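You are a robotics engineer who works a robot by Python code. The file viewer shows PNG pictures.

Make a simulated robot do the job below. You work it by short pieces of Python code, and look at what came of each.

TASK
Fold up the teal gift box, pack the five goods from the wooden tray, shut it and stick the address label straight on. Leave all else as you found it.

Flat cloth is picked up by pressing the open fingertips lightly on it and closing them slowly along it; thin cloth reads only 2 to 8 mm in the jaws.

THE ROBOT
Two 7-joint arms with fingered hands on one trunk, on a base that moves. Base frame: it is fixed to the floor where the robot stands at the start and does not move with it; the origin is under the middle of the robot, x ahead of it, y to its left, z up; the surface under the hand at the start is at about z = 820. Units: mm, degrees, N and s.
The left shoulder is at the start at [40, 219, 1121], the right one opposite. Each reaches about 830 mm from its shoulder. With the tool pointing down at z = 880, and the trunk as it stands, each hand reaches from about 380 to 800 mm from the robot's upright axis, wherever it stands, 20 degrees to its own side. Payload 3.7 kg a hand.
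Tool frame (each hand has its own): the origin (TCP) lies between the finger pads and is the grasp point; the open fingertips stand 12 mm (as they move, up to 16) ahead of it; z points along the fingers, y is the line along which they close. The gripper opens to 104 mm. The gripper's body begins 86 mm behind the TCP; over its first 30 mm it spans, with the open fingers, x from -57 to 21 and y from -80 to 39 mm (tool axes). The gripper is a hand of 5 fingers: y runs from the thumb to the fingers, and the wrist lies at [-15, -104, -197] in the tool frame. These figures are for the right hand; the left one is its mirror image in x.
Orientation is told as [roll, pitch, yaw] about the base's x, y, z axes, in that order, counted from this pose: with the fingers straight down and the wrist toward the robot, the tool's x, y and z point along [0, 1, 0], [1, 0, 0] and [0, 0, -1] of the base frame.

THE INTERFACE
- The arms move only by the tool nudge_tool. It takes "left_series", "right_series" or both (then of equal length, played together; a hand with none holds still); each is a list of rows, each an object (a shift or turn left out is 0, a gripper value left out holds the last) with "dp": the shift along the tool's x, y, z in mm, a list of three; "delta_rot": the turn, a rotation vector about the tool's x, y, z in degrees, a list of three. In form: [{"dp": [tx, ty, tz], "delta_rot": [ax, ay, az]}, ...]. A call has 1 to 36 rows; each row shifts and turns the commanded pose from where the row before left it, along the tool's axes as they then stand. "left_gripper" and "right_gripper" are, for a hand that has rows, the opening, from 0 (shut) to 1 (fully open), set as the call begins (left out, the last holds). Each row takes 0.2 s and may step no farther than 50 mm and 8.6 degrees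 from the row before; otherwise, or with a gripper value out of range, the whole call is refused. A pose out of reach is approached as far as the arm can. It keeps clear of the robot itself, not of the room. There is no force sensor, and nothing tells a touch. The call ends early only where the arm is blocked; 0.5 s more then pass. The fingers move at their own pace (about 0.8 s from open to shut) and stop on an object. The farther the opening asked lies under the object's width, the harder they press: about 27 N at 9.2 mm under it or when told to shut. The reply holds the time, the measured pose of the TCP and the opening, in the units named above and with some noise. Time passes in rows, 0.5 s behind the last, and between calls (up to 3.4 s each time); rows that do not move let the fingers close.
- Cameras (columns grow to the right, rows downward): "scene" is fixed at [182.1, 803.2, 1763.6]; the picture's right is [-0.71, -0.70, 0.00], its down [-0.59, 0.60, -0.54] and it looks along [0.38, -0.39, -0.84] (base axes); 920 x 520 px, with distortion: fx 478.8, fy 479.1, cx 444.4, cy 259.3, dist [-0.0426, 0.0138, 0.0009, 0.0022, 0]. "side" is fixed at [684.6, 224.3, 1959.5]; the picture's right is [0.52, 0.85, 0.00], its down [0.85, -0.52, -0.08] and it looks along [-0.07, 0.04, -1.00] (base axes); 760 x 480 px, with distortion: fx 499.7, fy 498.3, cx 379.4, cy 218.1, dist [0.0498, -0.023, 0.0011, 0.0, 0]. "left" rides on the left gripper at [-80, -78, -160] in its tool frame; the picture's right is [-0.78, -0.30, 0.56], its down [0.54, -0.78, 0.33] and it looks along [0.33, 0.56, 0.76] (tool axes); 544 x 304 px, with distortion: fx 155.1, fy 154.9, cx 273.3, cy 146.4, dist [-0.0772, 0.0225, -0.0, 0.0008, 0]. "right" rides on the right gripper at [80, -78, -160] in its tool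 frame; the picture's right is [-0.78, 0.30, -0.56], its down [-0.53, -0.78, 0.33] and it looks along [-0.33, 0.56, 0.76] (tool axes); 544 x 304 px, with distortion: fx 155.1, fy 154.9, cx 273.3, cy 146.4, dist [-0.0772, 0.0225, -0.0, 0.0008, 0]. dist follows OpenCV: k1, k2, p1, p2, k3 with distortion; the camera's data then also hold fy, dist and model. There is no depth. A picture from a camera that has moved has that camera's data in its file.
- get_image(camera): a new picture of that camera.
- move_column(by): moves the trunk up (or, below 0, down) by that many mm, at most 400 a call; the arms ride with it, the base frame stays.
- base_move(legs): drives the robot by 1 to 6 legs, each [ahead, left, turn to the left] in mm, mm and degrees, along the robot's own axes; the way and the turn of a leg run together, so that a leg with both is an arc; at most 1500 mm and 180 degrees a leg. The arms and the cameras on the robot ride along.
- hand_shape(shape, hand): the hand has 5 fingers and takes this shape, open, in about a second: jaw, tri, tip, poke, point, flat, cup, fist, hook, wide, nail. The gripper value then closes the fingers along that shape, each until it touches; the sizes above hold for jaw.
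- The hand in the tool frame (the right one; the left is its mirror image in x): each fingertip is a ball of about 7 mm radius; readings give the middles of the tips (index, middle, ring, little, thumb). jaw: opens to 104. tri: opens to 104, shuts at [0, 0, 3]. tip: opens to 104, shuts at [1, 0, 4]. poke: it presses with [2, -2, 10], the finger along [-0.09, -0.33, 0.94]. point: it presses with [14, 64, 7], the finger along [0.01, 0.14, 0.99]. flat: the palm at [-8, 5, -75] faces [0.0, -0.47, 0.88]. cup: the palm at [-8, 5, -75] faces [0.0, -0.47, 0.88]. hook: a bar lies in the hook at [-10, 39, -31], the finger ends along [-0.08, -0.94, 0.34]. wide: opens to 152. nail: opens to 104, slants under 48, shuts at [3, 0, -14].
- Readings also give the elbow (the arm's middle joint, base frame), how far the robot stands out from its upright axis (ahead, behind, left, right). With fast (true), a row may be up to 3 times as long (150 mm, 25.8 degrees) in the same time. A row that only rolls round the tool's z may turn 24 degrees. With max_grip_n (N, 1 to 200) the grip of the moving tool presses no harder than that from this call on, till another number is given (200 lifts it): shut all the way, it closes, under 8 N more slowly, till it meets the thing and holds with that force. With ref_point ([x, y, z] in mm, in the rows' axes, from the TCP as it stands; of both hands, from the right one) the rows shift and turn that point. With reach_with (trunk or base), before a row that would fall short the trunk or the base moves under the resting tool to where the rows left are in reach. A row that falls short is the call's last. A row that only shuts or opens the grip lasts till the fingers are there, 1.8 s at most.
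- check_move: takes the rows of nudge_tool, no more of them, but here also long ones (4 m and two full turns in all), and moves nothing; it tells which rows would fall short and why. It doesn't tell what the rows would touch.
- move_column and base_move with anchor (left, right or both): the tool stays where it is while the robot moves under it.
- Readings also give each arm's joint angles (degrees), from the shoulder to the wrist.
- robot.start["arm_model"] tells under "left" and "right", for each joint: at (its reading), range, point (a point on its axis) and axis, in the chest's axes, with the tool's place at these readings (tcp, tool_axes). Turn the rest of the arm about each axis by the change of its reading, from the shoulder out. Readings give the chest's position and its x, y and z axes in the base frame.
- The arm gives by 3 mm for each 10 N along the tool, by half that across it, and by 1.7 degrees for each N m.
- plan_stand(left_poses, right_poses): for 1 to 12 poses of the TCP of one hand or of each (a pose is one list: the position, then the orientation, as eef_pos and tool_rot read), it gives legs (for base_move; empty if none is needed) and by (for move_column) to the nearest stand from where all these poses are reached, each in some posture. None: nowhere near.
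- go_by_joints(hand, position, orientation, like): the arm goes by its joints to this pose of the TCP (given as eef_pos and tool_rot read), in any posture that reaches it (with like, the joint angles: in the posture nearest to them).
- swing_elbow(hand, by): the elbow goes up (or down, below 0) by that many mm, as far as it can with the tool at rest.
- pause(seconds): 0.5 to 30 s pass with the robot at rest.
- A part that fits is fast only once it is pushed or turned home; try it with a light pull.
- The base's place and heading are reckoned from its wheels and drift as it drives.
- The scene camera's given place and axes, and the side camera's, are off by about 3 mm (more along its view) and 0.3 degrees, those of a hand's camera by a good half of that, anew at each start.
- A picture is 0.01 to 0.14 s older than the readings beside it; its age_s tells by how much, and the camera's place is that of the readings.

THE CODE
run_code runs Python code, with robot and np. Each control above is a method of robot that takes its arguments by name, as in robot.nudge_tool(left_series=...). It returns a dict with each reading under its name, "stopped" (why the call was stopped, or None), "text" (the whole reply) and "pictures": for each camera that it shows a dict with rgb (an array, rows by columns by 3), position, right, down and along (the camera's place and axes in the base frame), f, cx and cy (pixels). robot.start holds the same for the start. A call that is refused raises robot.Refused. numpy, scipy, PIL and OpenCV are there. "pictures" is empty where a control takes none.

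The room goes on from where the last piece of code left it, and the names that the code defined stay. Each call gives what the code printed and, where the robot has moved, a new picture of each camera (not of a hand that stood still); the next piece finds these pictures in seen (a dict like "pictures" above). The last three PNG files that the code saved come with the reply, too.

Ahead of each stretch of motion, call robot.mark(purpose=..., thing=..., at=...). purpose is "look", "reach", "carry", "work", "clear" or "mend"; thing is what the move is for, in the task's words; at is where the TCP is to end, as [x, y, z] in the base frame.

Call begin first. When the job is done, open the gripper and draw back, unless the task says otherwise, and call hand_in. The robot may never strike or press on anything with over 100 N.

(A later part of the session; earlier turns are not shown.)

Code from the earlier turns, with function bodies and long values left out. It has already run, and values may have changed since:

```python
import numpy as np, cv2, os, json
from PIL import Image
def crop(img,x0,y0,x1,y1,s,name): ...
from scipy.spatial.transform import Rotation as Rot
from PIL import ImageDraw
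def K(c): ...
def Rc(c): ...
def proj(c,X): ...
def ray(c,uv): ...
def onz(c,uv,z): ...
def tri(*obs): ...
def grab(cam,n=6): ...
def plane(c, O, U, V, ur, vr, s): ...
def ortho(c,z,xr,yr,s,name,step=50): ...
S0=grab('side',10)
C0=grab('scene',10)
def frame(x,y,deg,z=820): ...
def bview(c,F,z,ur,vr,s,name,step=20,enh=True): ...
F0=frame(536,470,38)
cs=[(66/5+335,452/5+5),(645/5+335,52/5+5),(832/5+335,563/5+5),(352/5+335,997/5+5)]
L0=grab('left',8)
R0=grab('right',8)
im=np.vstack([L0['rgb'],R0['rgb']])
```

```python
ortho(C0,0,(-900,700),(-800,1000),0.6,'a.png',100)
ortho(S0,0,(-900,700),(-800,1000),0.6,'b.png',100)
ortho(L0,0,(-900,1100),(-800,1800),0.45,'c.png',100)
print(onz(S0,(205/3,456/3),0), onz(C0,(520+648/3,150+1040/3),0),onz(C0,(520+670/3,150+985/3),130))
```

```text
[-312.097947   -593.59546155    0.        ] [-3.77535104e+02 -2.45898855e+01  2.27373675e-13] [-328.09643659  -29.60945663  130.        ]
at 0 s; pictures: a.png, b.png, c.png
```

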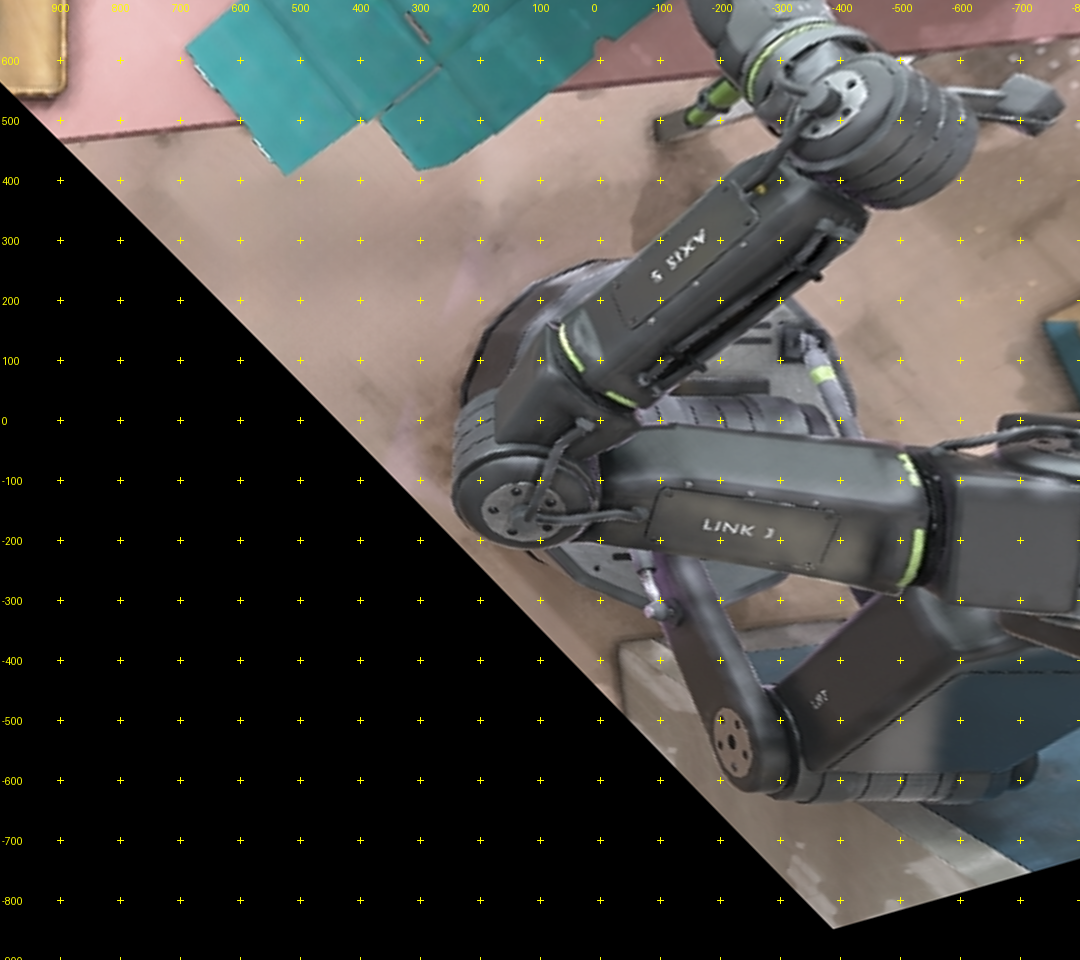

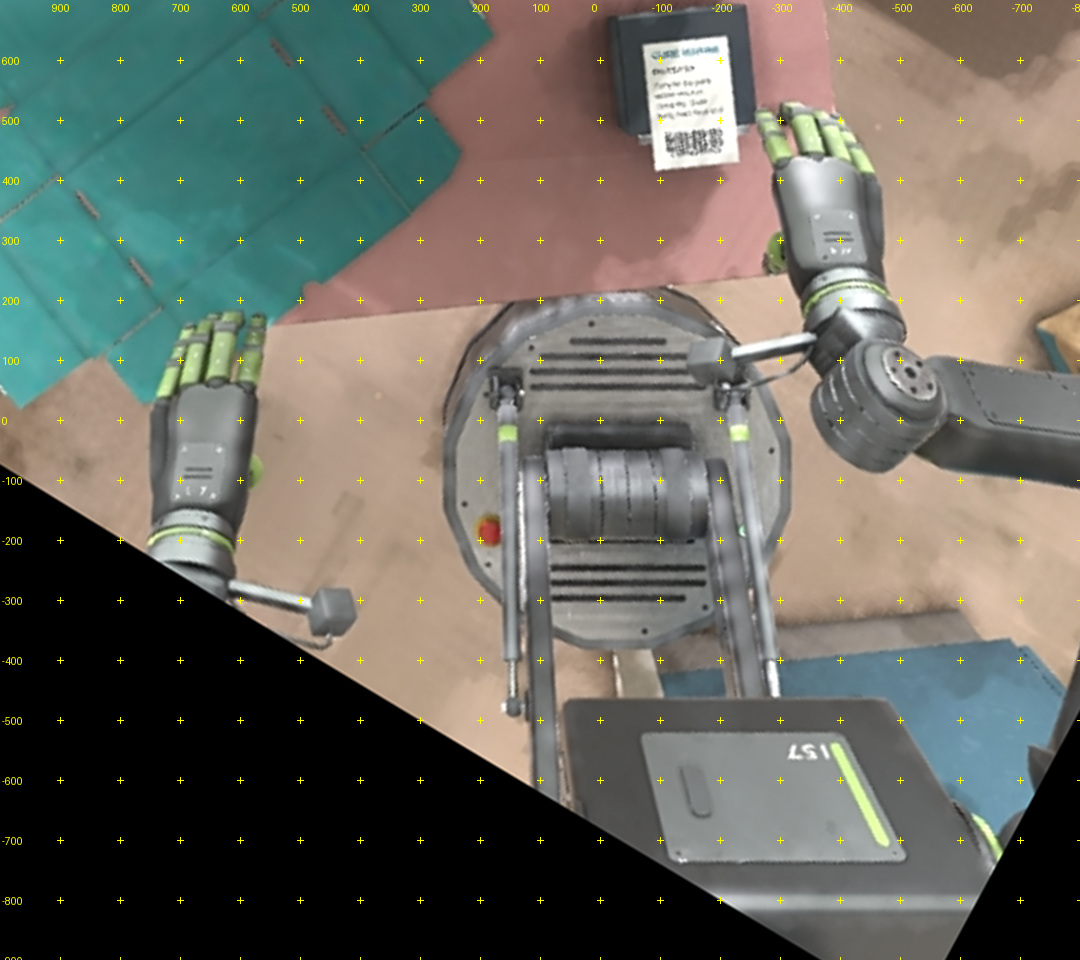

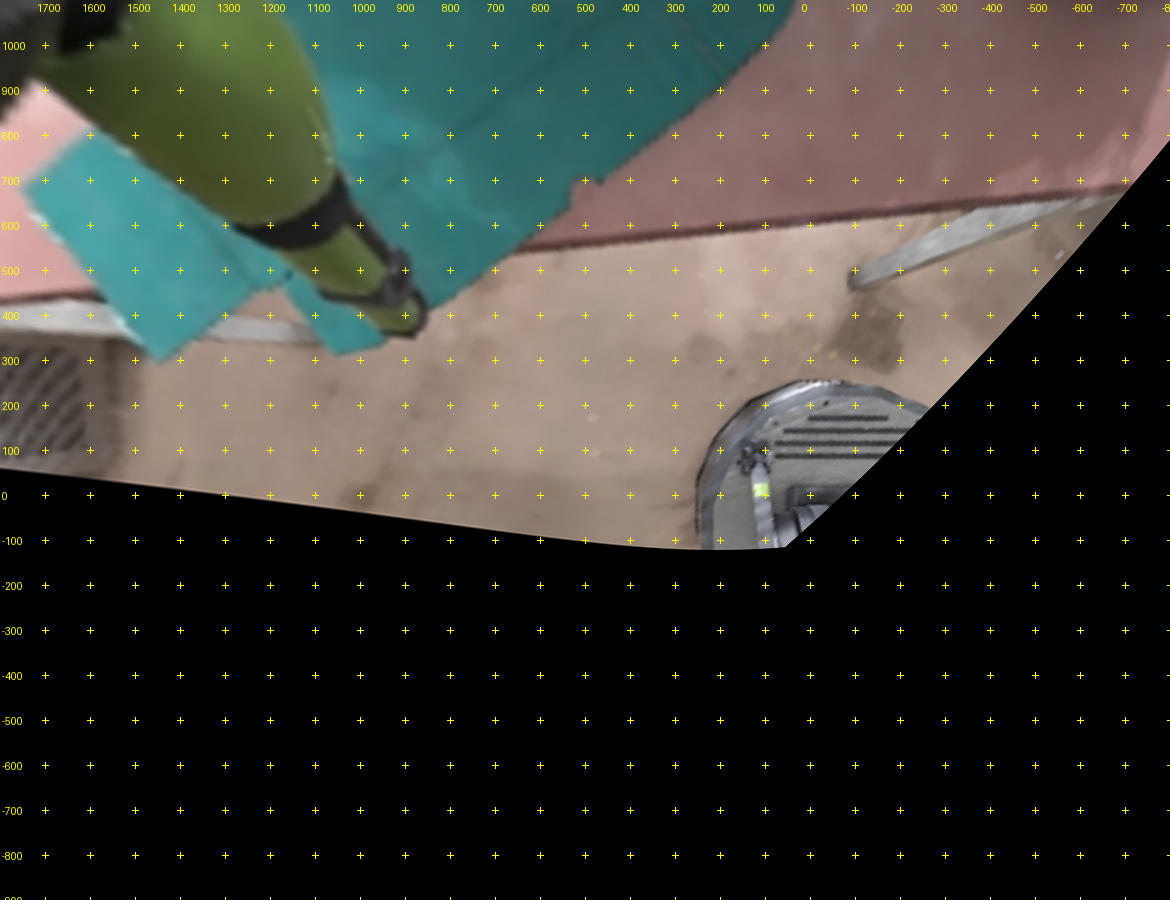

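```python
from scipy.spatial.transform import Slerp
from scipy.optimize import least_squares
RZ0=np.array([[0,1,0],[1,0,0],[0,0,-1.]])
def rpy2R(r): return Rot.from_euler('xyz',r,degrees=True).as_matrix()@RZ0
def R2rpy(R): return Rot.from_matrix(R@RZ0.T).as_euler('xyz',degrees=True)
def rot(ax,deg): 
    ax=np.array(ax,float); return Rot.from_rotvec(ax/np.linalg.norm(ax)*np.radians(deg)).as_matrix()
def unit(v): v=np.array(v,float); return v/np.linalg.norm(v)
AM=robot.start['arm_model']
def fk(h,q):
    m=AM[h]; R=np.eye(3);t=np.zeros(3);pts=[];axs=[]
    for i in range(7):
        p=np.array(m['point'][i]);a=np.array(m['axis'][i])
        pts.append(R@p+t);axs.append(R@a)
        Ri=rot(a,q[i]-m['at'][i]); t=R@(p-Ri@p)+t; R=R@Ri
    return R@np.array(m['tcp'])+t, R@np.array(m['tool_axes']).T, np.array(pts),np.array(axs)
ST=dict(robot.start)
def chest(st=None):
    st=st or ST; return np.array(st['chest position']),np.array(st['chest axes']).T
for h in('left','right'):
    p,R,pts,axs=fk(h,ST[h+'_joint angles']);c,A=chest()
    print(h,A@p+c,ST[h+'_eef_pos'],R2rpy(A@R))
TH=5.8
TE=np.array([380,400,820.]);TD=np.array([np.cos(np.radians(TH)),np.sin(np.radians(TH)),0]);TS=np.array([-TD[1],TD[0],0]);Z=np.array([0,0,1.])
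def T(d,s,w=0): return TE+d*TD+s*TS+w*Z
def toT(p): q=np.array(p)-TE; return np.array([q@TD,q@TS,q[2]])
r=robot.check_move(right_series=[{'dp':[300,0,100],'delta_rot':[0,0,-40]}]);print(r['text']);print(r.keys())
r=robot.plan_stand(left_poses=[list(T(-60,150,0))+[0,-70,0],list(T(130,180,60))+[0,0,-85]],right_poses=[list(T(162,54,10))+[0,0,38],list(T(90,-20,10))+[0,0,96]]);print(r['text'])
import inspect
print([a for a in dir(robot) if not a.startswith('_')])
```

```text
left [ 370.16563304  395.37971609 1020.26739154] [373.1, 396.2, 1019.6] [ 0.06977064 -0.02809403 -0.08386621]
right [ 534.51366609  -22.68031139 1020.46707458] [536.6, -22.9, 1019.7] [0.03504432 0.0070896  0.10205372]
right hand would fall short: row 1 (row 1: joint 2 at its end (1 is at the shoulder); short by 18.0 mm and 2.0 degrees; no clear posture reaches the last pose from here; it does with the base 100.0 mm ahead and 0.0 to the left; it does with the tool turned by [15.0, -1.0, 0.0] degrees about the base axes; with reach_with the robot looks for a place from which the rows are in reach)
right fingertips at the last pose, as now bent (base frame): [[577.0, 318.0, 918.0], [588.0, 306.0, 917.0], [599.0, 293.0, 921.0], [607.0, 280.0, 940.0], [491.0, 238.0, 919.0]]
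dict_keys(['stopped', 'text', 'right hand would fall short', 'right fingertips at the last pose, as now bent (base frame)', 'pictures'])
legs: [[150.0, 225.0, 0.0]]
by: 0.0
['Refused', 'start']
at 0 s; pictures: scene, side
```

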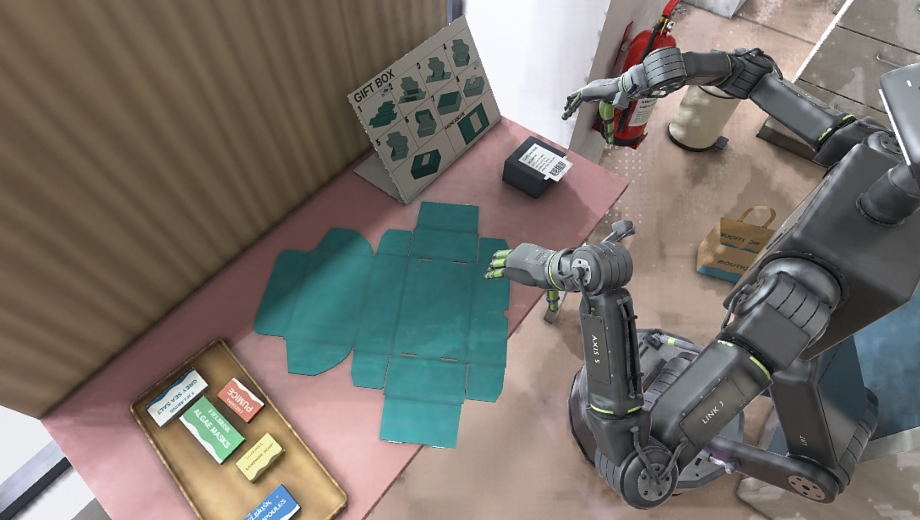

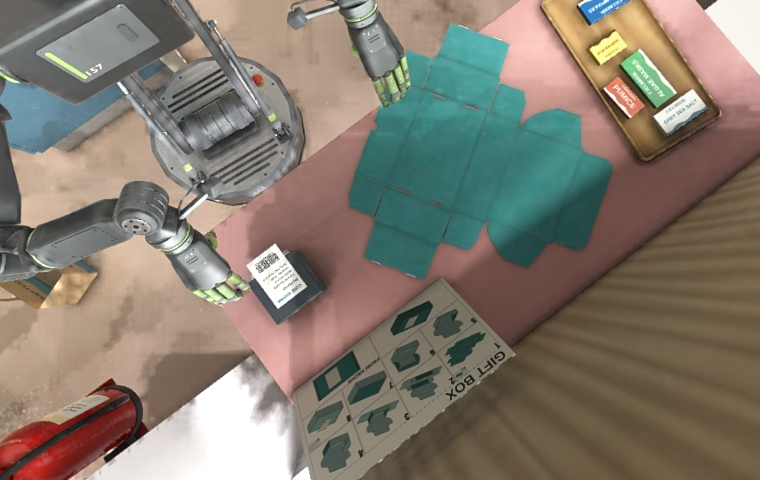

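```python
# outline model of the blank (right half), box frame
half=[(0,391),(90,391),(103,386),(110,372),(110,316),(114,309),(187,285),(187,231),(171,206),(153,185),(134,170),(116,163),(123,159),(172,156),(198,143),(198,84),(207,80),(213,76),(293,73),(293,-73),(213,-76),(207,-80),(198,-82),(198,-142),(172,-154),(123,-158),(12,-158)]
OUT=np.array(half+[(-u,v) for u,v in half[::-1]],float)
def tealness(img):
    f=img.astype(float); return (f[...,1]-f[...,0])/(f[...,1]+f[...,0]+20)
def edgefit(c,z,F,segs):
    # find blank pose seen by camera c on plane z
    from scipy.ndimage import map_coordinates
    G=cv2.cvtColor(c['rgb'],cv2.COLOR_RGB2GRAY).astype(float); Tn=tealness(c['rgb'])
    O,U,V=F;rows=[];res=[]
    for a,b in segs:
        a=np.array(a,float);b=np.array(b,float);L=np.linalg.norm(b-a);t=(b-a)/L;n=np.array([-t[1],t[0]])
        for k in np.arange(8,L-8,6):
            p=a+t*k;o=np.arange(-16,16.1,0.5);q=p+o[:,None]*n
            X=O+q[:,:1]*U+q[:,1:]*V;X[:,2]=z;uv=proj(c,X)
            if uv.min()<2 or uv[:,0].max()>c['rgb'].shape[1]-2 or uv[:,1].max()>c['rgb'].shape[0]-2: continue
            v=map_coordinates(Tn,[uv[:,1],uv[:,0]],order=1)
            hi,lo=v[:6].mean(),v[-6:].mean()
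            if hi<0.1 or lo>-0.03: continue
            f=(v-lo)/(hi-lo); e=-16+np.clip(f,0,1).sum()*0.5-0.25
            rows.append([n[0],n[1],-p[1]*n[0]+p[0]*n[1],1]);res.append(e)
    A=np.array(rows);r=np.array(res)
    s=least_squares(lambda x:np.r_[A@x-r,x[2]*30,x[3]*0.3],np.zeros(4),loss='soft_l1')
    return s.x,len(r),np.median(abs(s.fun))
segs=[(OUT[i],OUT[i+1]) for i in range(len(OUT)-1) if np.linalg.norm(OUT[i]-OUT[i+1])>30]
for z in(816,822,828):
    print(z)
    for n,c in(('side',S0),('scene',C0),('L',L0),('R',R0)):
        x,k,m=edgefit(c,z,F0,segs);print('  ',n,np.round([x[0],x[1],np.degrees(x[2]),x[3]],2),k,round(m,2))
def ik(h,p,R,q0,c,A,w=0.0,qn=None):
    lo,hi=np.array(AM[h]['range']).T;pl=A.T@(p-c);Rl=A.T@R;q=np.clip(np.array(q0,float),lo,hi)
    for it in range(60):
        P_,R_,pts,axs=fk(h,q)
        e=np.r_[pl-P_,200*Rot.from_matrix(Rl@R_.T).as_rotvec()]
        J=np.vstack([np.cross(axs,P_-pts).T,200*axs.T])
        Jp=J.T@np.linalg.inv(J@J.T+25*np.eye(6));dq=Jp@e
        if w:
            x=(q-(lo+hi)/2)/((hi-lo)/2);dq+=(np.eye(7)-np.linalg.pinv(J)@J)@(-w*x**5)
        dq=np.degrees(dq);dq*=min(1,15/(abs(dq).max()+1e-9));q=np.clip(q+dq,lo,hi)
        if np.linalg.norm(e)<0.2 and it>3:break
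    return q,np.linalg.norm(e),A@pts[3]+c
FD=unit([0,.45,.89])
def Rf(head,slope,roll=0):
    # finger heading (base deg), slope below level, roll about the finger
    R=rpy2R([0,slope-np.degrees(np.arctan2(FD[2],FD[1])),head]); return rot(R@FD,roll)@R
TIP={'left':np.array([-14,63,0.]),'right':np.array([14,63,0.])}
def fp(h,tip,R): return np.array(tip)-R@TIP[h],R
for dep in(-430,-470):
    c=T(dep,-10);c[2]=1120;A=rot(Z,TH)
    q=ST['left_joint angles'];print(dep)
    for nm,(p,R) in [('mid',fp('left',T(-60,200,80),Rf(0,25,-20))),('bw0',fp('left',T(-18,125,-12),Rf(TH-10,-20,-50))),('bw1',fp('left',T(-18,35,65),Rf(TH-20,0,35))),('fw',fp('left',T(-95,70,-12),Rf(TH-35,0,0))),('fe',fp('left',T(-45,170,45),Rf(TH-60,40,0))),('be',fp('left',T(138,170,45),Rf(TH-80,45,0))),('roll',(T(48,110,50),rpy2R([0,0,TH-90])))]:
        q,e,el=ik('left',p,R,q,c,A,0.1);print('  ',nm,np.round(q),round(e,1),np.round(toT(el)))
    q=ST['right_joint angles']
    for nm,(p,R) in [('h0',(T(115,25,10),rpy2R([0,0,38]))),('h1',(T(90,-75,10),rpy2R([0,0,TH+90]))),('h2',(T(0,-20,10),rpy2R([0,0,TH])))]:
        q,e,el=ik('right',p,R,q,c,A,0.1);print('  ',nm,np.round(q),round(e,1),np.round(toT(el)))
```

```text
816
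   side [-1.68  0.94  0.15  0.24] 235 0.51
   scene [6.43 3.43 0.28 0.7 ] 240 0.66
   L [-1.74  5.2   0.5   4.29] 134 1.23
   R [-3.7   4.01  0.73  0.27] 64 0.69
822
   side [-0.22  0.36  0.15 -0.83] 235 0.49
   scene [ 3.5   2.55  0.29 -0.54] 238 0.55
   L [-2.64  0.14  0.18  1.27] 173 0.62
   R [-2.37  0.48  0.48 -0.77] 67 0.35
828
   side [ 1.25 -0.34  0.15 -1.96] 235 0.58
   scene [ 0.46  1.55  0.29 -1.88] 236 0.63
   L [-3.16 -3.84  0.2  -1.1 ] 173 0.95
   R [-0.55 -3.88  0.37 -2.13] 66 0.43
-430
   mid [-46.   5.   6. 144.  10. -31.  17.] 68.3 [-606.  236.   68.]
   bw0 [-18.   4. -19.  82.  19.  56.  33.] 0.0 [-472.  224.   -6.]
   bw1 [-25.  18. -18. 126. -14.   2. -13.] 0.0 [-501.  299.   17.]
   fw [-31.  31. -21. 108.   4.  33.   9.] 0.0 [-517.  365.   55.]
   fe [ -1.  85. -25. 120. -47.  26. 108.] 0.1 [-374.  522.  263.]
   be [ 57.  37. -41.  53. -72.  82. 100.] 0.0 [-165.  389.  172.]
   roll [ 60.  38. -55.  91. -87.  79. 133.] 0.2 [-162.  391.  181.]
   h0 [  73.   17.  -83.   86. -130.   61. -139.] 0.1 [ -96. -306.  209.]
   h1 [  65.   23.  -61.   69.  -89.   75. -172.] 220.0 [-116. -338.  184.]
   h2 [  67.   21.  -85.  115. -148.   96.  -92.] 0.1 [-113. -327.  181.]
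-470
   mid [-35.  12.   2. 144.   0. -38.  30.] 29.3 [-590.  276.   34.]
   bw0 [-13.  -2. -11.  77.   7.  53.  41.] 0.1 [-485.  190.  -12.]
   bw1 [-16.  19. -20. 121. -28.  -1.   4.] 0.0 [-498.  303.    5.]
   fw [-26.  25. -17. 105. -10.  30.  24.] 0.0 [-539.  339.   32.]
   fe [ 48.  81. -72. 113. -44.  27. 107.] 0.0 [-377.  518.  261.]
   be [ 73.  30. -70.  28. -51.  81.  87.] 0.1 [-159.  352.  225.]
   roll [ 79.  38. -83.  79. -68.  66. 123.] 0.1 [-174.  388.  256.]
   h0 [  74.   14.  -83.   74. -125.   57. -146.] 0.1 [-130. -286.  216.]
   h1 [  70.   14.  -60.   48.  -88.   77. -172.] 260.8 [-135. -290.  202.]
   h2 [  71.   21.  -87.  108. -145.   89.  -94.] 0.1 [-145. -326.  200.]
at 0 s; pictures: none, as the robot has not moved
```

```python
def allik(h,p,R,c,A,n=120,seed=0):
    rg=np.random.default_rng(seed);lo,hi=np.array(AM[h]['range']).T;out=[]
    for i in range(n):
        q,e,el=ik(h,p,R,lo+(hi-lo)*rg.uniform(.1,.9,7),c,A)
        if e<1: out.append(np.r_[q,toT(el)])
    return np.array(out)
def showik(nm,h,p,R,c,A,n=100):
    o=allik(h,p,R,c,A,n);print(nm,len(o))
    if not len(o):return
    o=o[(o[:,1]<100)]
    for sg in(1,-1):
        b=o[o[:,5]*sg>0]
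        if len(b):
            b=b[np.argsort(b[:,9])]
            for r in b[np.unique(np.linspace(0,len(b)-1,3).astype(int))]:print('    ',np.round(r).astype(int))
c=T(-450,-10);c[2]=1120;A=rot(Z,TH)
showik('R h0','right',T(115,25,10),rpy2R([0,0,38]),c,A)
showik('R h1','right',T(90,-75,10),rpy2R([0,0,TH+90]),c,A)
showik('R h1b','right',T(90,-75,10),rpy2R([0,0,TH+65]),c,A)
showik('L roll','left',T(48,110,50),rpy2R([0,0,TH-90]),c,A)
showik('L bw','left',*fp('left',T(-18,125,-12),Rf(TH-10,-20,-50)),c,A)
```

```text
R h0 43
     [  45   -1  -36   80 -158   80 -172 -174 -213   90]
     [  66   14  -72   80 -134   65 -148 -124 -289  180]
     [  97   11 -119   80 -110   37 -126  -98 -275  329]
     [  40  -12  -21   80    9  -84   -5 -201 -158   74]
     [  50    4  -46   80   29  -77   15 -158 -241  109]
     [ 112   -3 -147   80   86  -14   65 -113 -203  405]
R h1 38
     [  47   -1   -8   68 -136  105  113 -165 -221  100]
     [  78   27  -86   68  -69   62  122 -126 -357  239]
     [ 107   13 -147   68    3   43   87 -109 -292  374]
     [  47    0  -10   68   45 -104  -67 -165 -225  100]
     [  65   24  -63   68   93  -74  -55 -138 -343  184]
     [ 102   18 -135   68  164  -44  -82 -110 -318  351]
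R h1b 40
     [  39   -7   -2   83 -152  101  131 -199 -191   68]
     [  61   29  -61   83 -104   64  158 -157 -370  170]
     [ 108   21 -139   83  -28   21  131 -121 -333  378]
     [  39   -6   -3   83   29 -100  -48 -198 -198   68]
     [  54   25  -50   83   69  -72  -24 -166 -352  139]
     [ 110   19 -144   83  164  -19  -58 -120 -321  389]
L roll 36
     [  43    7   -6   85 -127  115  119 -181  241   85]
     [  78   41  -82   85  -70   65  126 -164  401  254]
     [ 116   26 -147   85   -6   41   89 -145  336  416]
     [  43    6   -6   85   53 -115  -61 -180  241   86]
     [  56   32  -46   85   88  -86  -50 -174  365  161]
     [ 113   30 -140   85  164  -42  -83 -147  352  399]
L bw 42
     [ -15    5  -20   80   21   55   32 -473  228  -10]
     [ -16  -23   17   80  -34   59   67 -472   89   12]
     [  35   27 -112   80  100  105    5 -253  336   58]
     [ -15    2  -17   80 -164  -55 -145 -477  215  -10]
     [   1   24  -56   80 -119  -73 -170 -396  321    5]
     [ -16  -23   17   80  146  -59 -113 -471   89   12]
at 0 s; pictures: none, as the robot has not moved
```

```python
CMD={h:(np.array(ST[h+'_eef_pos']),rpy2R(ST[h+'_tool_rot'])) for h in('left','right')}
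LOG=[]
def upd(r,sync=False):
    global ST
    ST={**ST,**{k:v for k,v in r.items() if k not in('pictures',)}};LOG.append({k:v for k,v in r.items() if k!='pictures'})
    if sync:
        for h in(('left','right') if sync is True else [sync]): CMD[h]=(np.array(ST[h+'_eef_pos']),rpy2R(ST[h+'_tool_rot']))
    return r
def meas(h): return np.array(ST[h+'_eef_pos']),rpy2R(ST[h+'_tool_rot'])
def rep(hs=('left','right'),tips=False):
    print('t',ST['t'],'stopped',ST['stopped'])
    for h in hs:
        p,R=meas(h);print(h,p,ST[h+'_tool_rot'],'err',np.round(p-CMD[h][0],1),np.round(np.degrees(Rot.from_matrix(R@CMD[h][1].T).as_rotvec()),1),'w',ST[h+'_width'],'q',np.round(ST[h+'_joint angles']).astype(int))
        if tips:print('   tips',ST[h+'_fingertips'])
robot.mark(purpose='reach',thing='teal gift box',at=[472,376,1020])
r=upd(robot.base_move(legs=[[-56,347,5.9]]),True);print(r['text'])
```

```text
t: 3.0
left_eef_pos: [258.5, 780.4, 1017.4]
left_tool_rot: [-0.2, 0.1, 5.7]
left_width: 103.6
left_shape: jaw
left_fingertips: [[-6.3, 57.9, 3.4], [10.9, 58.8, 4.5], [27.8, 60.5, 0.5], [43.6, 57.2, -19.0], [0.3, -59.1, 1.7]]
left_joint angles: [6.5, 72.0, 28.1, 126.4, 75.4, -96.2, 26.8]
left_elbow: [-57.5, 877.3, 1032.8]
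right_eef_pos: [463.0, 380.8, 1020.0]
right_tool_rot: [-0.1, 0.1, 5.6]
right_width: 103.6
right_shape: jaw
right_fingertips: [[6.3, 57.9, 3.2], [-10.4, 59.3, 4.1], [-27.7, 58.5, 0.2], [-42.8, 57.4, -18.4], [-0.2, -58.3, 2.1]]
right_joint angles: [88.3, 18.5, -69.6, 95.1, -126.1, 98.0, -112.7]
right_elbow: [304.4, 85.0, 1117.7]
trunk travel left (down, up): [-358.0, 114.0]
robot x, y, heading: [-74.7, 347.0, 5.6]
stands out: [613.0, 370.0, 599.0, 368.0]
chest position: [-72.5, 351.8, 1120.0]
chest axes: [[0.995, 0.0994, -0.0013], [-0.0994, 0.995, -0.0024], [0.0011, 0.0025, 1.0]]
at 3 s; pictures: scene, right, left, side
```

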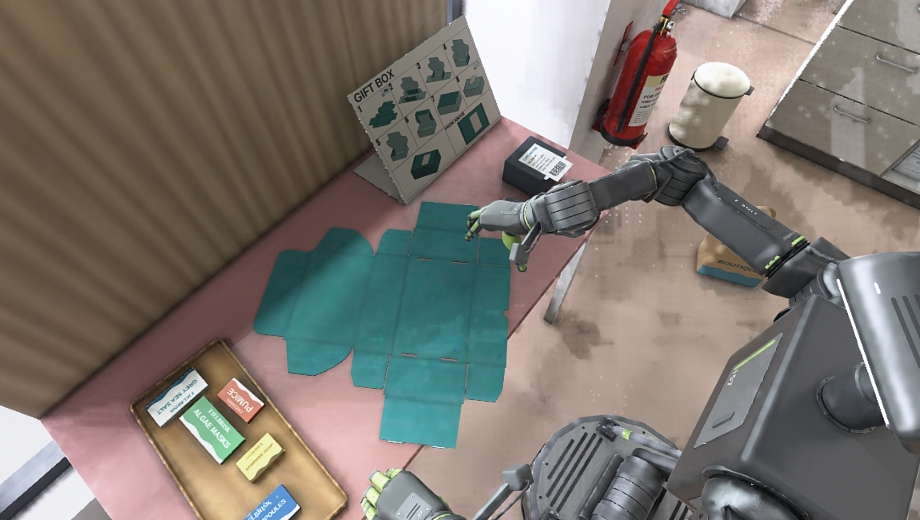

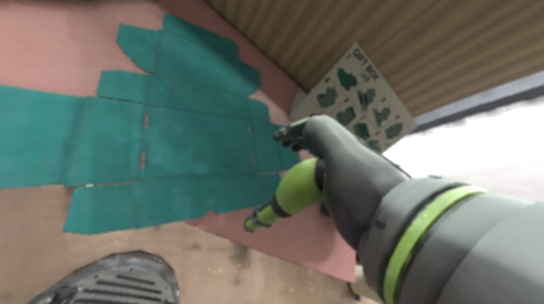

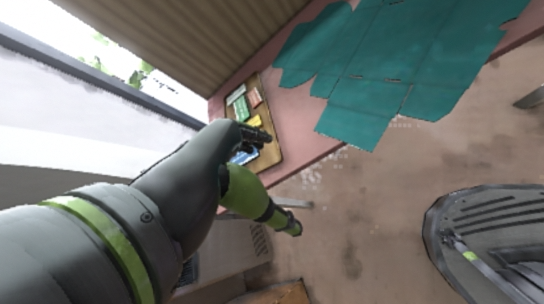

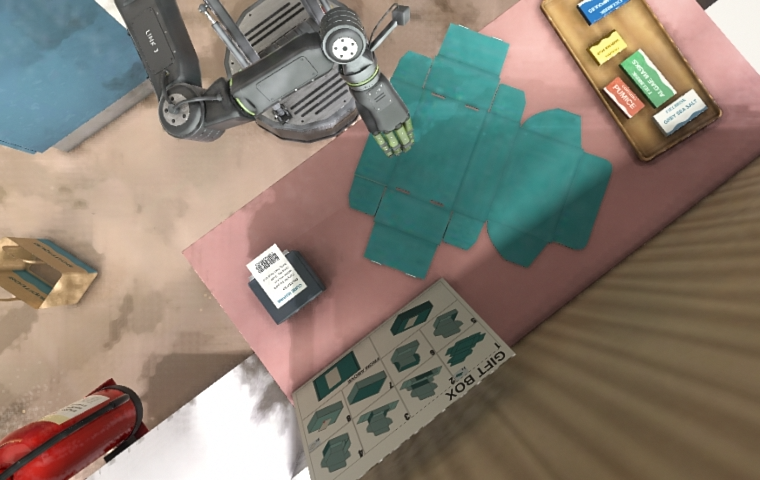

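```python
L1=grab('left',6);R1=grab('right',6);S1=grab('side',8);C1=grab('scene',8)
for z in(819,822,825):
    print(z)
    for n,c in(('side',S1),('scene',C1),('L',L1),('R',R1)):
        x,k,m=edgefit(c,z,F0,segs);print('  ',n,np.round([x[0],x[1],np.degrees(x[2]),x[3]],2),k,round(m,2))
print(L1['position'],R1['position'])
bview(R1,F0,2,(-310,310),(-180,410),1.3,'a.png',step=40,enh=False)
bview(L1,F0,2,(-310,310),(-180,410),1.3,'b.png',step=40,enh=False)
a=np.hstack([np.array(Image.open('a.png')),np.array(Image.open('b.png'))]);os.remove('a.png');os.remove('b.png');Image.fromarray(a).save('c.png')
```

```text
819
   side [-0.97  0.72  0.14 -0.32] 232 0.45
   scene [4.91 2.79 0.23 0.24] 229 0.49
   L [ 4.26  0.84 -0.11  2.26] 158 1.28
   R [-3.39  3.29 -0.07  0.49] 164 0.57
822
   side [-0.24  0.42  0.14 -0.87] 231 0.47
   scene [ 3.43  2.37  0.24 -0.4 ] 229 0.56
   L [ 1.98 -0.46 -0.13  1.12] 158 0.85
   R [-3.83  1.92 -0.07 -0.85] 162 0.52
825
   side [ 0.48  0.08  0.14 -1.43] 231 0.53
   scene [ 1.94  1.88  0.24 -1.09] 230 0.59
   L [-0.44 -1.73 -0.13 -0.04] 155 0.5
   R [-4.05  0.48 -0.04 -2.22] 159 0.44
[ 188.2  694.  1178.7] [ 378.4  453.6 1180.5]
at 3 s; pictures: c.png
```

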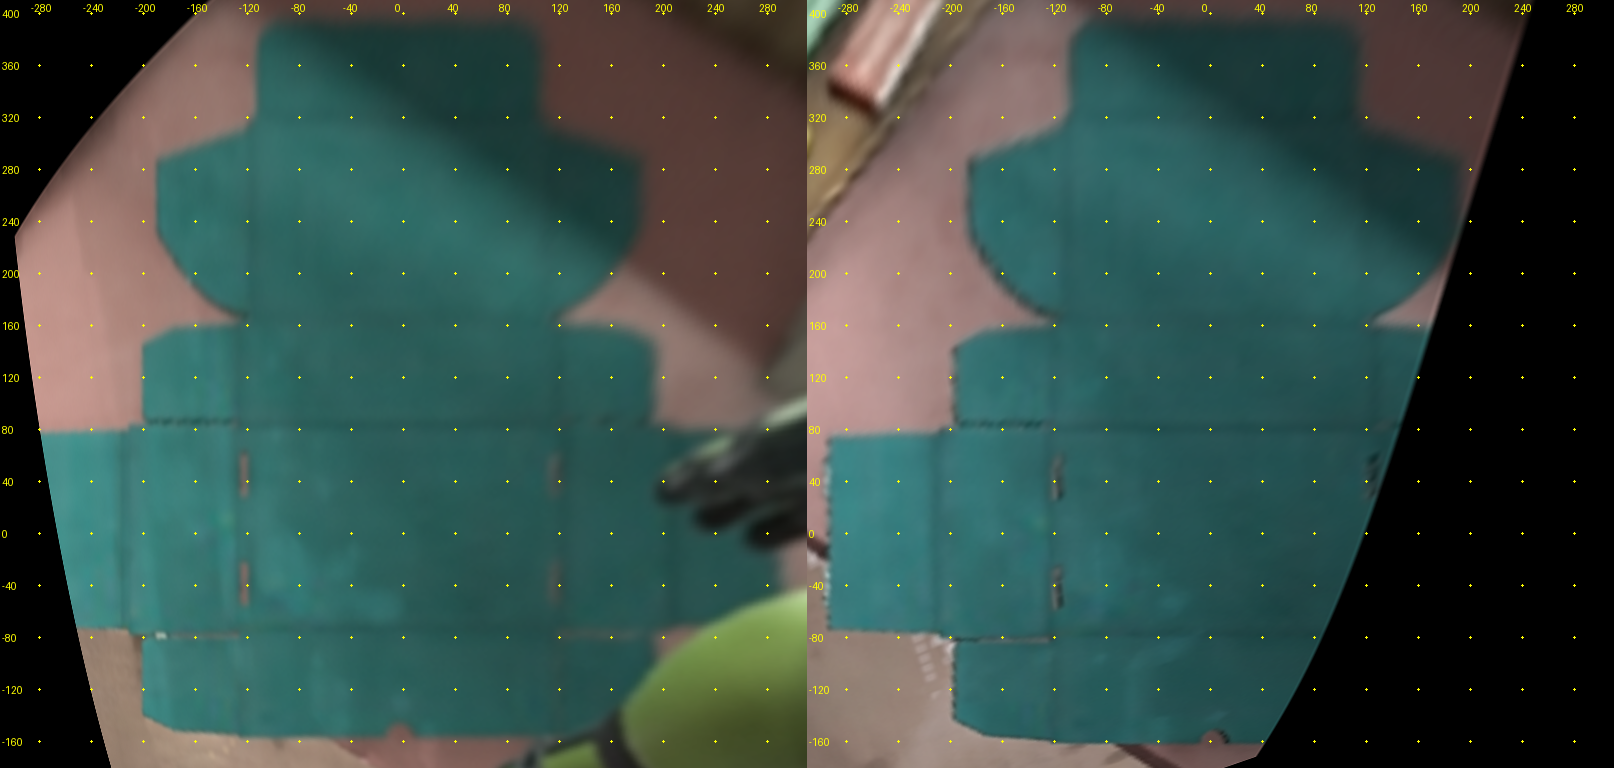

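```python
O,U,V=F0
CORR={}
for n,c,(du,dv,dr) in(('side',S1,(-0.24,0.42,0.14)),('scene',C1,(3.43,2.37,0.24))):
    Rr=rot(Z,-0.05-dr);src=O+du*U+dv*V;dst=O-1.5*U+0.5*V
    CORR[n]=(Rr,dst-Rr@src)
def fix(c,n):
    if n not in CORR:return c
    Rr,t=CORR[n];c=dict(c);c['position']=Rr@c['position']+t
    for k in('right','down','along'):c[k]=Rr@c[k]
    return c
def G(n,k=5): return fix(grab(n,k),n)
Fb=frame(*(O-1.5*U+0.5*V)[:2],37.95)
def B(F,u,v,w=0): return F[0]+u*F[1]+v*F[2]+w*Z
def toB(F,p): q=np.array(p)-F[0];return np.array([q@F[1],q@F[2],q[2]])
c,A=chest()
pg=B(Fb,0,-55,85);Rg=rpy2R([0,0,38])
qg,e,el=ik('right',pg,Rg,[55,10,-55,85,35,-75,15],c,A);print(np.round(qg),e,el)
q0=np.array(ST['right_joint angles'])
for a in np.linspace(0,1,7):
    p,R,pts,_=fk('right',q0+(qg-q0)*a);print(np.round(A@p+c))
robot.mark(purpose='reach',thing='teal gift box (its floor)',at=list(B(Fb,0,-55,10)))
r=upd(robot.go_by_joints(hand='right',position=list(pg),orientation=[0,0,38],like=list(qg)));CMD['right']=(pg,Rg);rep()
```

```text
[ 61.   7. -49.  82.  39. -82.  20.] 2.002707395928512e-07 [272.89042522 137.83850785 980.74573501]
[ 462.  379. 1021.]
[ 376.  523. 1055.]
[ 350.  581. 1188.]
[ 445.  549. 1281.]
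[ 574.  486. 1221.]
[ 602.  449. 1050.]
[492. 438. 905.]
t 8.8 stopped None
left [ 256.9  779.4 1018. ] [-0.1, 0.1, 5.7] err [-1.6 -1.   0.6] [ 0.1  0.  -0. ] w 103.6 q [  7  72  28 126  75 -96  27]
right [492.7 437.3 904.9] [-0.3, 0.0, 37.8] err [ 0.6 -0.4 -0.1] [-0.2 -0.2 -0.2] w 103.8 q [ 63   9 -52  82  41 -81  22]
at 9 s; pictures: scene, right, side
```

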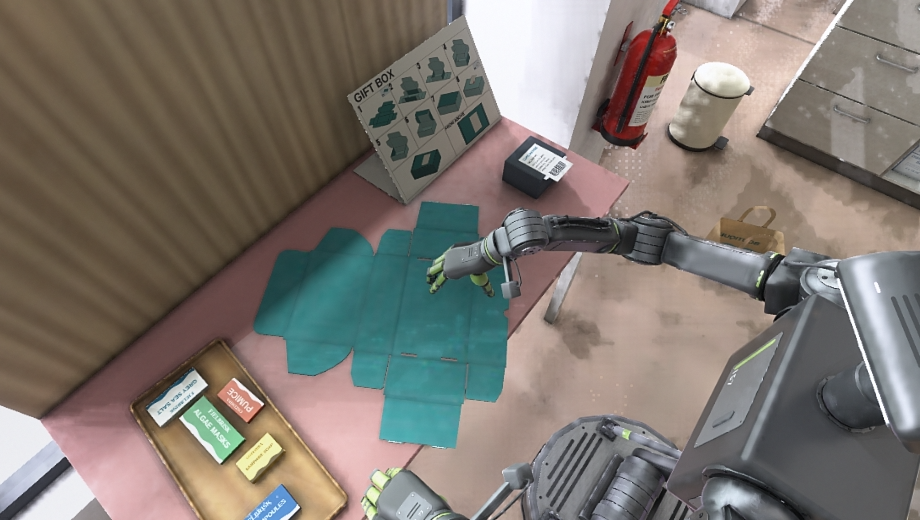

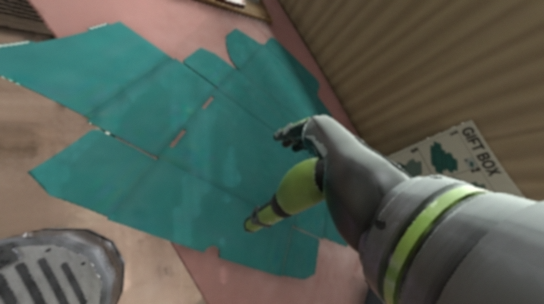

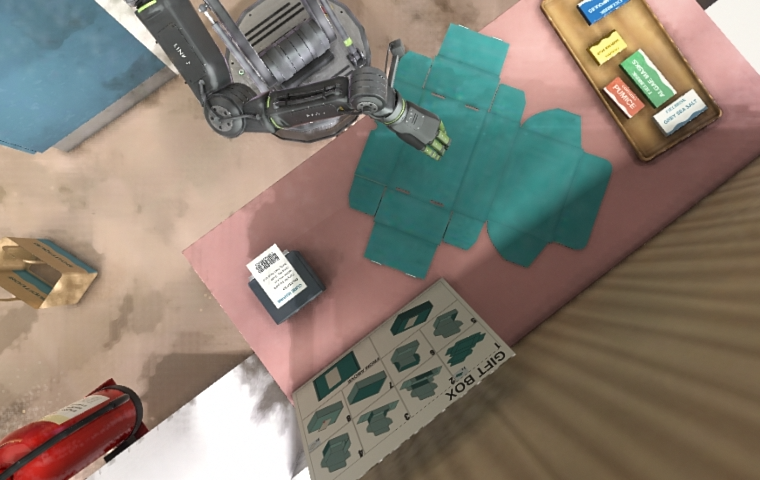

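```python
def seg(a,b,n=None,mm=35,deg=7,ease=False,ref=None):
    (p0,R0),(p1,R1)=a,b
    ref=np.zeros(3) if ref is None else np.array(ref,float)
    rv=Rot.from_matrix(R1@R0.T).as_rotvec();a0=p0+R0@ref;a1=p1+R1@ref
    if n is None:
        n=max(1,int(np.ceil(max(np.linalg.norm(p1-p0)/mm,np.linalg.norm(a1-a0)/mm,np.degrees(np.linalg.norm(rv))/deg)-1e-6)))
    out=[]
    for i in range(1,n+1):
        t=i/n
        if ease:t=0.6*t+0.4*(t*t*(3-2*t))
        R=Rot.from_rotvec(rv*t).as_matrix()@R0;out.append((a0+(a1-a0)*t-R@ref,R))
    return out
def path(start,*wps,ref=None):
    out=[];cur=start
    for w in wps:
        kw=w[2] if len(w)>2 else {}
        s=seg(cur,(np.array(w[0],float),w[1]),**{'ref':ref,**kw});out+=s;cur=s[-1]
    return out
def spline(start,wps,mm=38,deg=7.5,ref=None,n=None):
    # smooth path through waypoints
    from scipy.interpolate import PchipInterpolator as PI
    from scipy.spatial.transform import RotationSpline
    ref=np.zeros(3) if ref is None else np.array(ref,float)
    W=[start]+[(np.array(w[0],float),w[1]) for w in wps];Pp=np.array([p+R@ref for p,R in W]);Rs=Rot.from_matrix([R for p,R in W])
    d=[max(np.linalg.norm(Pp[i+1]-Pp[i])/mm,np.degrees((Rs[i+1]*Rs[i].inv()).magnitude())/deg,.05) for i in range(len(W)-1)]
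    t=np.r_[0,np.cumsum(d)];f=PI(t,Pp);g=Slerp(t,Rs);tt=np.linspace(0,t[-1],400);RR=g(tt);XX=f(tt)-RR.apply(ref)
    ds=np.maximum(np.linalg.norm(np.diff(XX,axis=0),axis=1)/mm,np.degrees((RR[1:]*RR[:-1].inv()).magnitude())/deg)+1e-9
    s=np.r_[0,np.cumsum(ds)];n=n or int(np.ceil(s[-1]));ti=np.interp(np.linspace(0,s[-1],n+1)[1:],s,tt);ti=np.clip(ti,0,t[-1])
    return [(f(x)-g(x).as_matrix()@ref,g(x).as_matrix()) for x in ti]
def torows(start,poses):
    p,R=start;rows=[]
    for p1,R1 in poses:
        rows.append({'dp':[float(x) for x in R.T@(p1-p)],'delta_rot':[float(x) for x in np.degrees(Rot.from_matrix(R.T@R1).as_rotvec())]});p,R=p1,R1
    return rows
def pad(L,Rr):
    if L is not None and Rr is not None:
        n=max(len(L),len(Rr));L=L+[L[-1]]*(n-len(L));Rr=Rr+[Rr[-1]]*(n-len(Rr))
    return L,Rr
def chk(left=None,right=None):
    left,right=pad(left,right);kw={}
    for h,P_ in(('left',left),('right',right)):
        if P_ is not None:
            if len(P_)>36:P_=[P_[i] for i in np.linspace(0,len(P_)-1,36).round().astype(int)]
            kw[h+'_series']=torows(CMD[h],P_)
    r=robot.check_move(**kw);print(r['text']);return r
def go(left=None,right=None,lg=None,rg=None,**kw0):
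    left,right=pad(left,right);n=len(left if left is not None else right)
    k=int(np.ceil(n/36));m=int(np.ceil(n/k))
    for i in range(0,n,m):
        kw=dict(kw0)
        for h,P_,g in(('left',left,lg),('right',right,rg)):
            if P_ is not None:
                kw[h+'_series']=torows(CMD[h],P_[i:i+m])
                if g is not None and i==0:kw[h+'_gripper']=float(g)
        r=upd(robot.nudge_tool(**kw))
        for h,P_ in(('left',left),('right',right)):
            if P_ is not None:CMD[h]=P_[i:i+m][-1]
        if r['stopped'] or 'short' in r['text']:
            print(r['text']);raise RuntimeError('stopped')
    return r
Rh=rpy2R([0,-0.8,38])
P_=path(CMD['right'],(B(Fb,0,-55,25),Rh,dict(n=2)),(B(Fb,0,-55,9),Rh,dict(n=3)))
r=go(right=P_);rep(['right'],True);print(r['text'])
```

```text
t 10.1 stopped None
right [492.4 438.1 832.3] [-0.3, -1.1, 37.9] err [0.3 0.4 3.3] [-0.1 -0.4 -0.1] w 103.3 q [ 55  10 -54  81  36 -72  21]
   tips [[6.3, 57.9, 3.2], [-10.4, 59.3, 4.1], [-27.7, 58.5, 0.2], [-42.8, 57.4, -18.4], [-0.2, -58.3, 2.1]]
t: 10.1
left_eef_pos: [256.3, 779.6, 1018.5]
left_tool_rot: [-0.1, 0.1, 5.7]
left_width: 103.6
left_shape: jaw
left_fingertips: [[-6.3, 57.9, 3.4], [10.9, 58.8, 4.5], [27.8, 60.5, 0.5], [43.6, 57.2, -19.0], [0.3, -59.1, 1.7]]
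left_joint angles: [6.6, 71.9, 27.9, 126.5, 75.3, -96.2, 26.8]
left_elbow: [-59.5, 874.9, 1034.6]
right_eef_pos: [492.4, 438.1, 832.3]
right_tool_rot: [-0.3, -1.1, 37.9]
right_width: 103.3
right_shape: jaw
right_fingertips: [[6.3, 57.9, 3.2], [-10.4, 59.3, 4.1], [-27.7, 58.5, 0.2], [-42.8, 57.4, -18.4], [-0.2, -58.3, 2.1]]
right_joint angles: [55.3, 9.7, -54.4, 80.9, 35.8, -72.2, 21.1]
right_elbow: [257.6, 123.3, 953.5]
right joints allow a turn about the tool's z of: [90.0, -80.0]
trunk travel left (down, up): [-358.0, 114.0]
robot x, y, heading: [-74.7, 347.0, 5.6]
stands out: [653.0, 370.0, 598.0, 330.0]
chest position: [-72.8, 350.7, 1121.4]
chest axes: [[0.9951, 0.0992, -0.0005], [-0.0992, 0.9951, -0.0017], [0.0004, 0.0017, 1.0]]
at 10 s; pictures: scene, right, side
```

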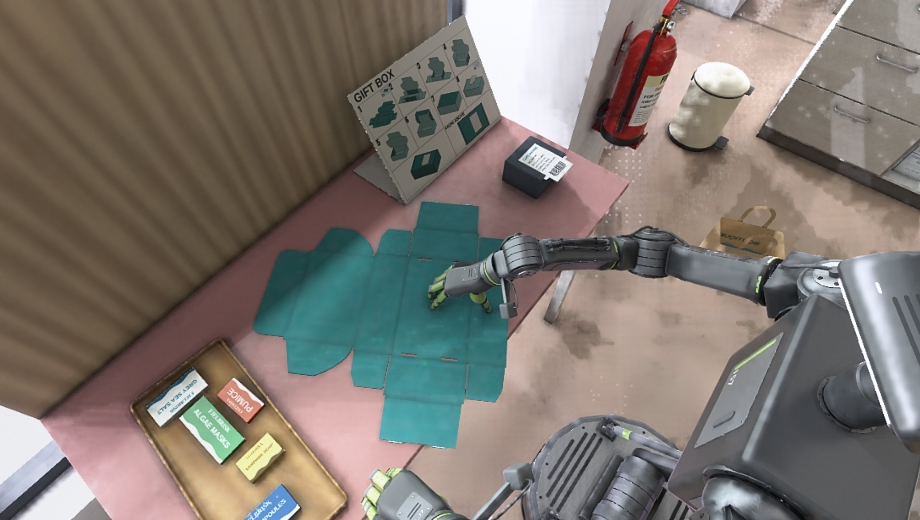

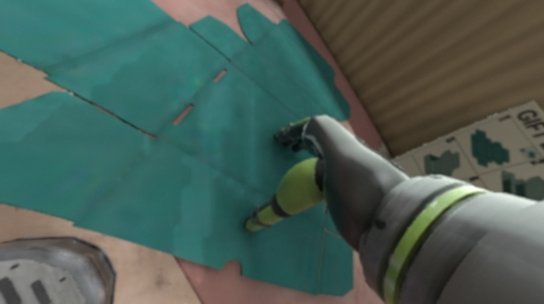

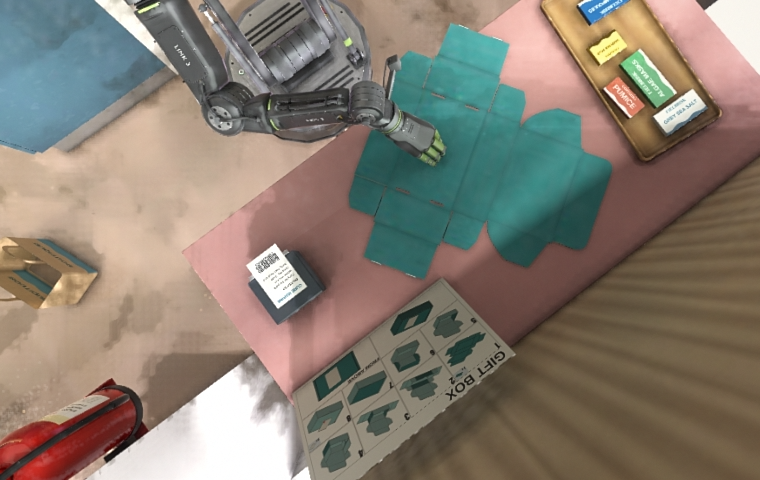

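```python
def boxF(d,s,psi): p=T(d,s);return frame(p[0],p[1],TH+psi)
def carry(Fa,Fn,pose):
    Rr=np.array([Fn[1],Fn[2],Z]).T@np.array([Fa[1],Fa[2],Z]);return (Fn[0]+Rr@(pose[0]-Fa[0]),Rr@pose[1])
d0,s0,_=toT(Fb[0]);psi0=37.95-TH;print(d0,s0)
N=16;P_=[]
for i in range(1,N+1):
    t=i/N;a=1-(1-t)**2;b=0.5*t+0.5*t*t*(3-2*t)
    Fn=boxF(d0+(92-d0)*a,s0+(-20-s0)*a,psi0+(90-psi0)*b);P_.append(carry(Fb,Fn,CMD['right']))
    W=np.array([B(Fn,u,v) for u,v in OUT]);Wt=np.array([toT(w) for w in W])
    if i%2==0:print(i,'tray gap',round(846-W[W[:,0]>360,1].max()),'card gap',round(411-Wt[Wt[:,1]<-105,0].max()),'thumb depth',round(toT(B(Fn,0,-114))[0]))
F1=Fn
r=chk(right=P_)
if 'short' not in r['text']:
    robot.mark(purpose='carry',thing='teal gift box',at=list(P_[-1][0]))
    go(right=P_);rep(['right'])
```

```text
161.8991135490549 55.412595144702244
2 tray gap 56 card gap 31 thumb depth 54
4 tray gap 49 card gap 24 thumb depth 49
6 tray gap 43 card gap 16 thumb depth 49
8 tray gap 41 card gap 80 thumb depth 54
10 tray gap 44 card gap 59 thumb depth 63
12 tray gap 53 card gap 43 thumb depth 73
14 tray gap 63 card gap 32 thumb depth 83
16 tray gap 59 card gap 121 thumb depth 92
every row is in reach
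right fingertips at the last pose, as now bent (base frame): [[467.0, 391.0, 827.0], [484.0, 394.0, 826.0], [501.0, 396.0, 830.0], [516.0, 395.0, 849.0], [485.0, 276.0, 826.0]]
t 13.8 stopped None
right [481.6 336.5 832.4] [-0.2, -1.5, 95.5] err [2.5 1.8 3.4] [ 0.7 -0.1 -0.4] w 96.4 q [ 60  20 -49  66  84 -81 -58]
at 14 s; pictures: scene, right, side
```

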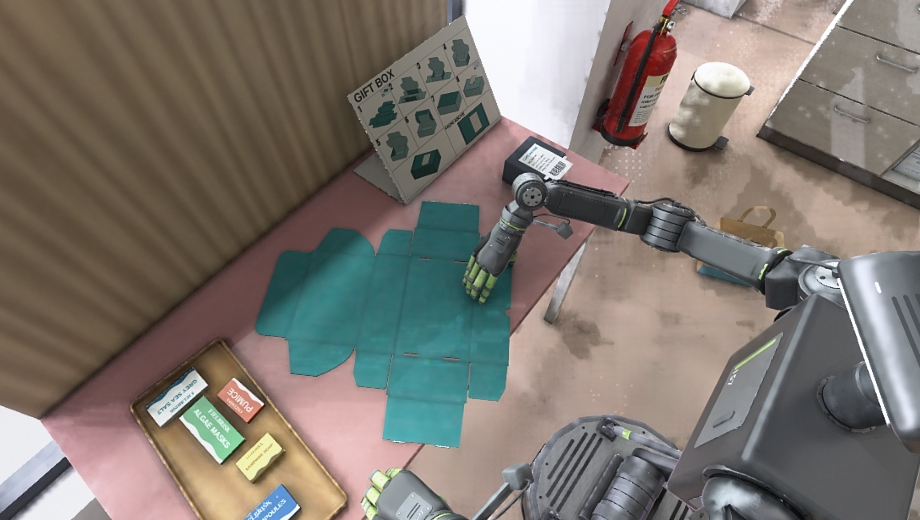

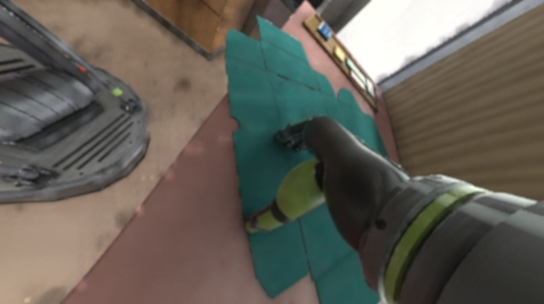

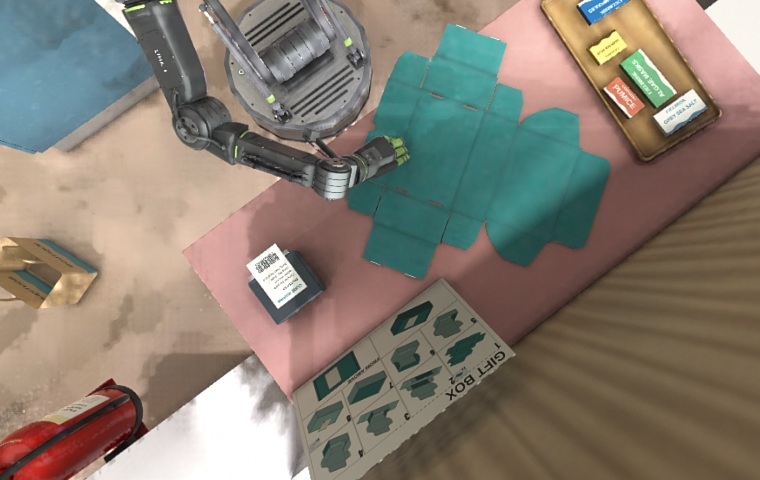

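```python
S2=G('side',6);C2=G('scene',6);R2=grab('right',6)
for n,c in(('side',S2),('scene',C2)):
    x,k,m=edgefit(c,822,Fb,segs);print(n,np.round([x[0],x[1],np.degrees(x[2]),x[3]],2),k,round(m,2))
print(ST['right_fingertips'])
def toolview(c,p,R,x,s=3,yr=(-170,110),zr=(-260,30)):
    im=plane(c,p+R[:,0]*x,R[:,1],-R[:,2],yr,(-zr[1],-zr[0]),s)
    im=Image.fromarray(np.clip(im*1.4,0,255).astype(np.uint8));d=ImageDraw.Draw(im)
    for z in range(zr[0],zr[1],20):
        d.text((2,(z-zr[0])*s-5),str(z),fill='yellow')
        for y in range(yr[0]+10,yr[1],20):
            px,py=(y-yr[0])*s,(z-zr[0])*s;d.line([px-2,py,px+2,py],fill='yellow');d.line([px,py-2,px,py+2],fill='yellow')
    for y in range(yr[0]+10,yr[1],20):d.text(((y-yr[0])*s-8,2),str(y),fill='yellow')
    return np.array(im)
pa,Ra=np.array([463.0,380.8,1020.0]),rpy2R([-0.1,0.1,5.6])
Image.fromarray(np.hstack([toolview(R1,pa,Ra,2,2.5),toolview(fix(C1,'scene'),pa,Ra,2,2.5)])).save('a.png')
```

```text
side [ 1.55 -3.81  0.49 -0.83] 225 0.54
scene [ 1.83 -3.69  0.54 -0.43] 230 0.61
[[6.3, 57.9, 3.2], [-11.5, 57.3, 4.5], [-27.7, 58.5, 0.2], [-42.8, 57.4, -18.4], [0.7, -59.6, 0.8]]
at 16 s; pictures: a.png
```

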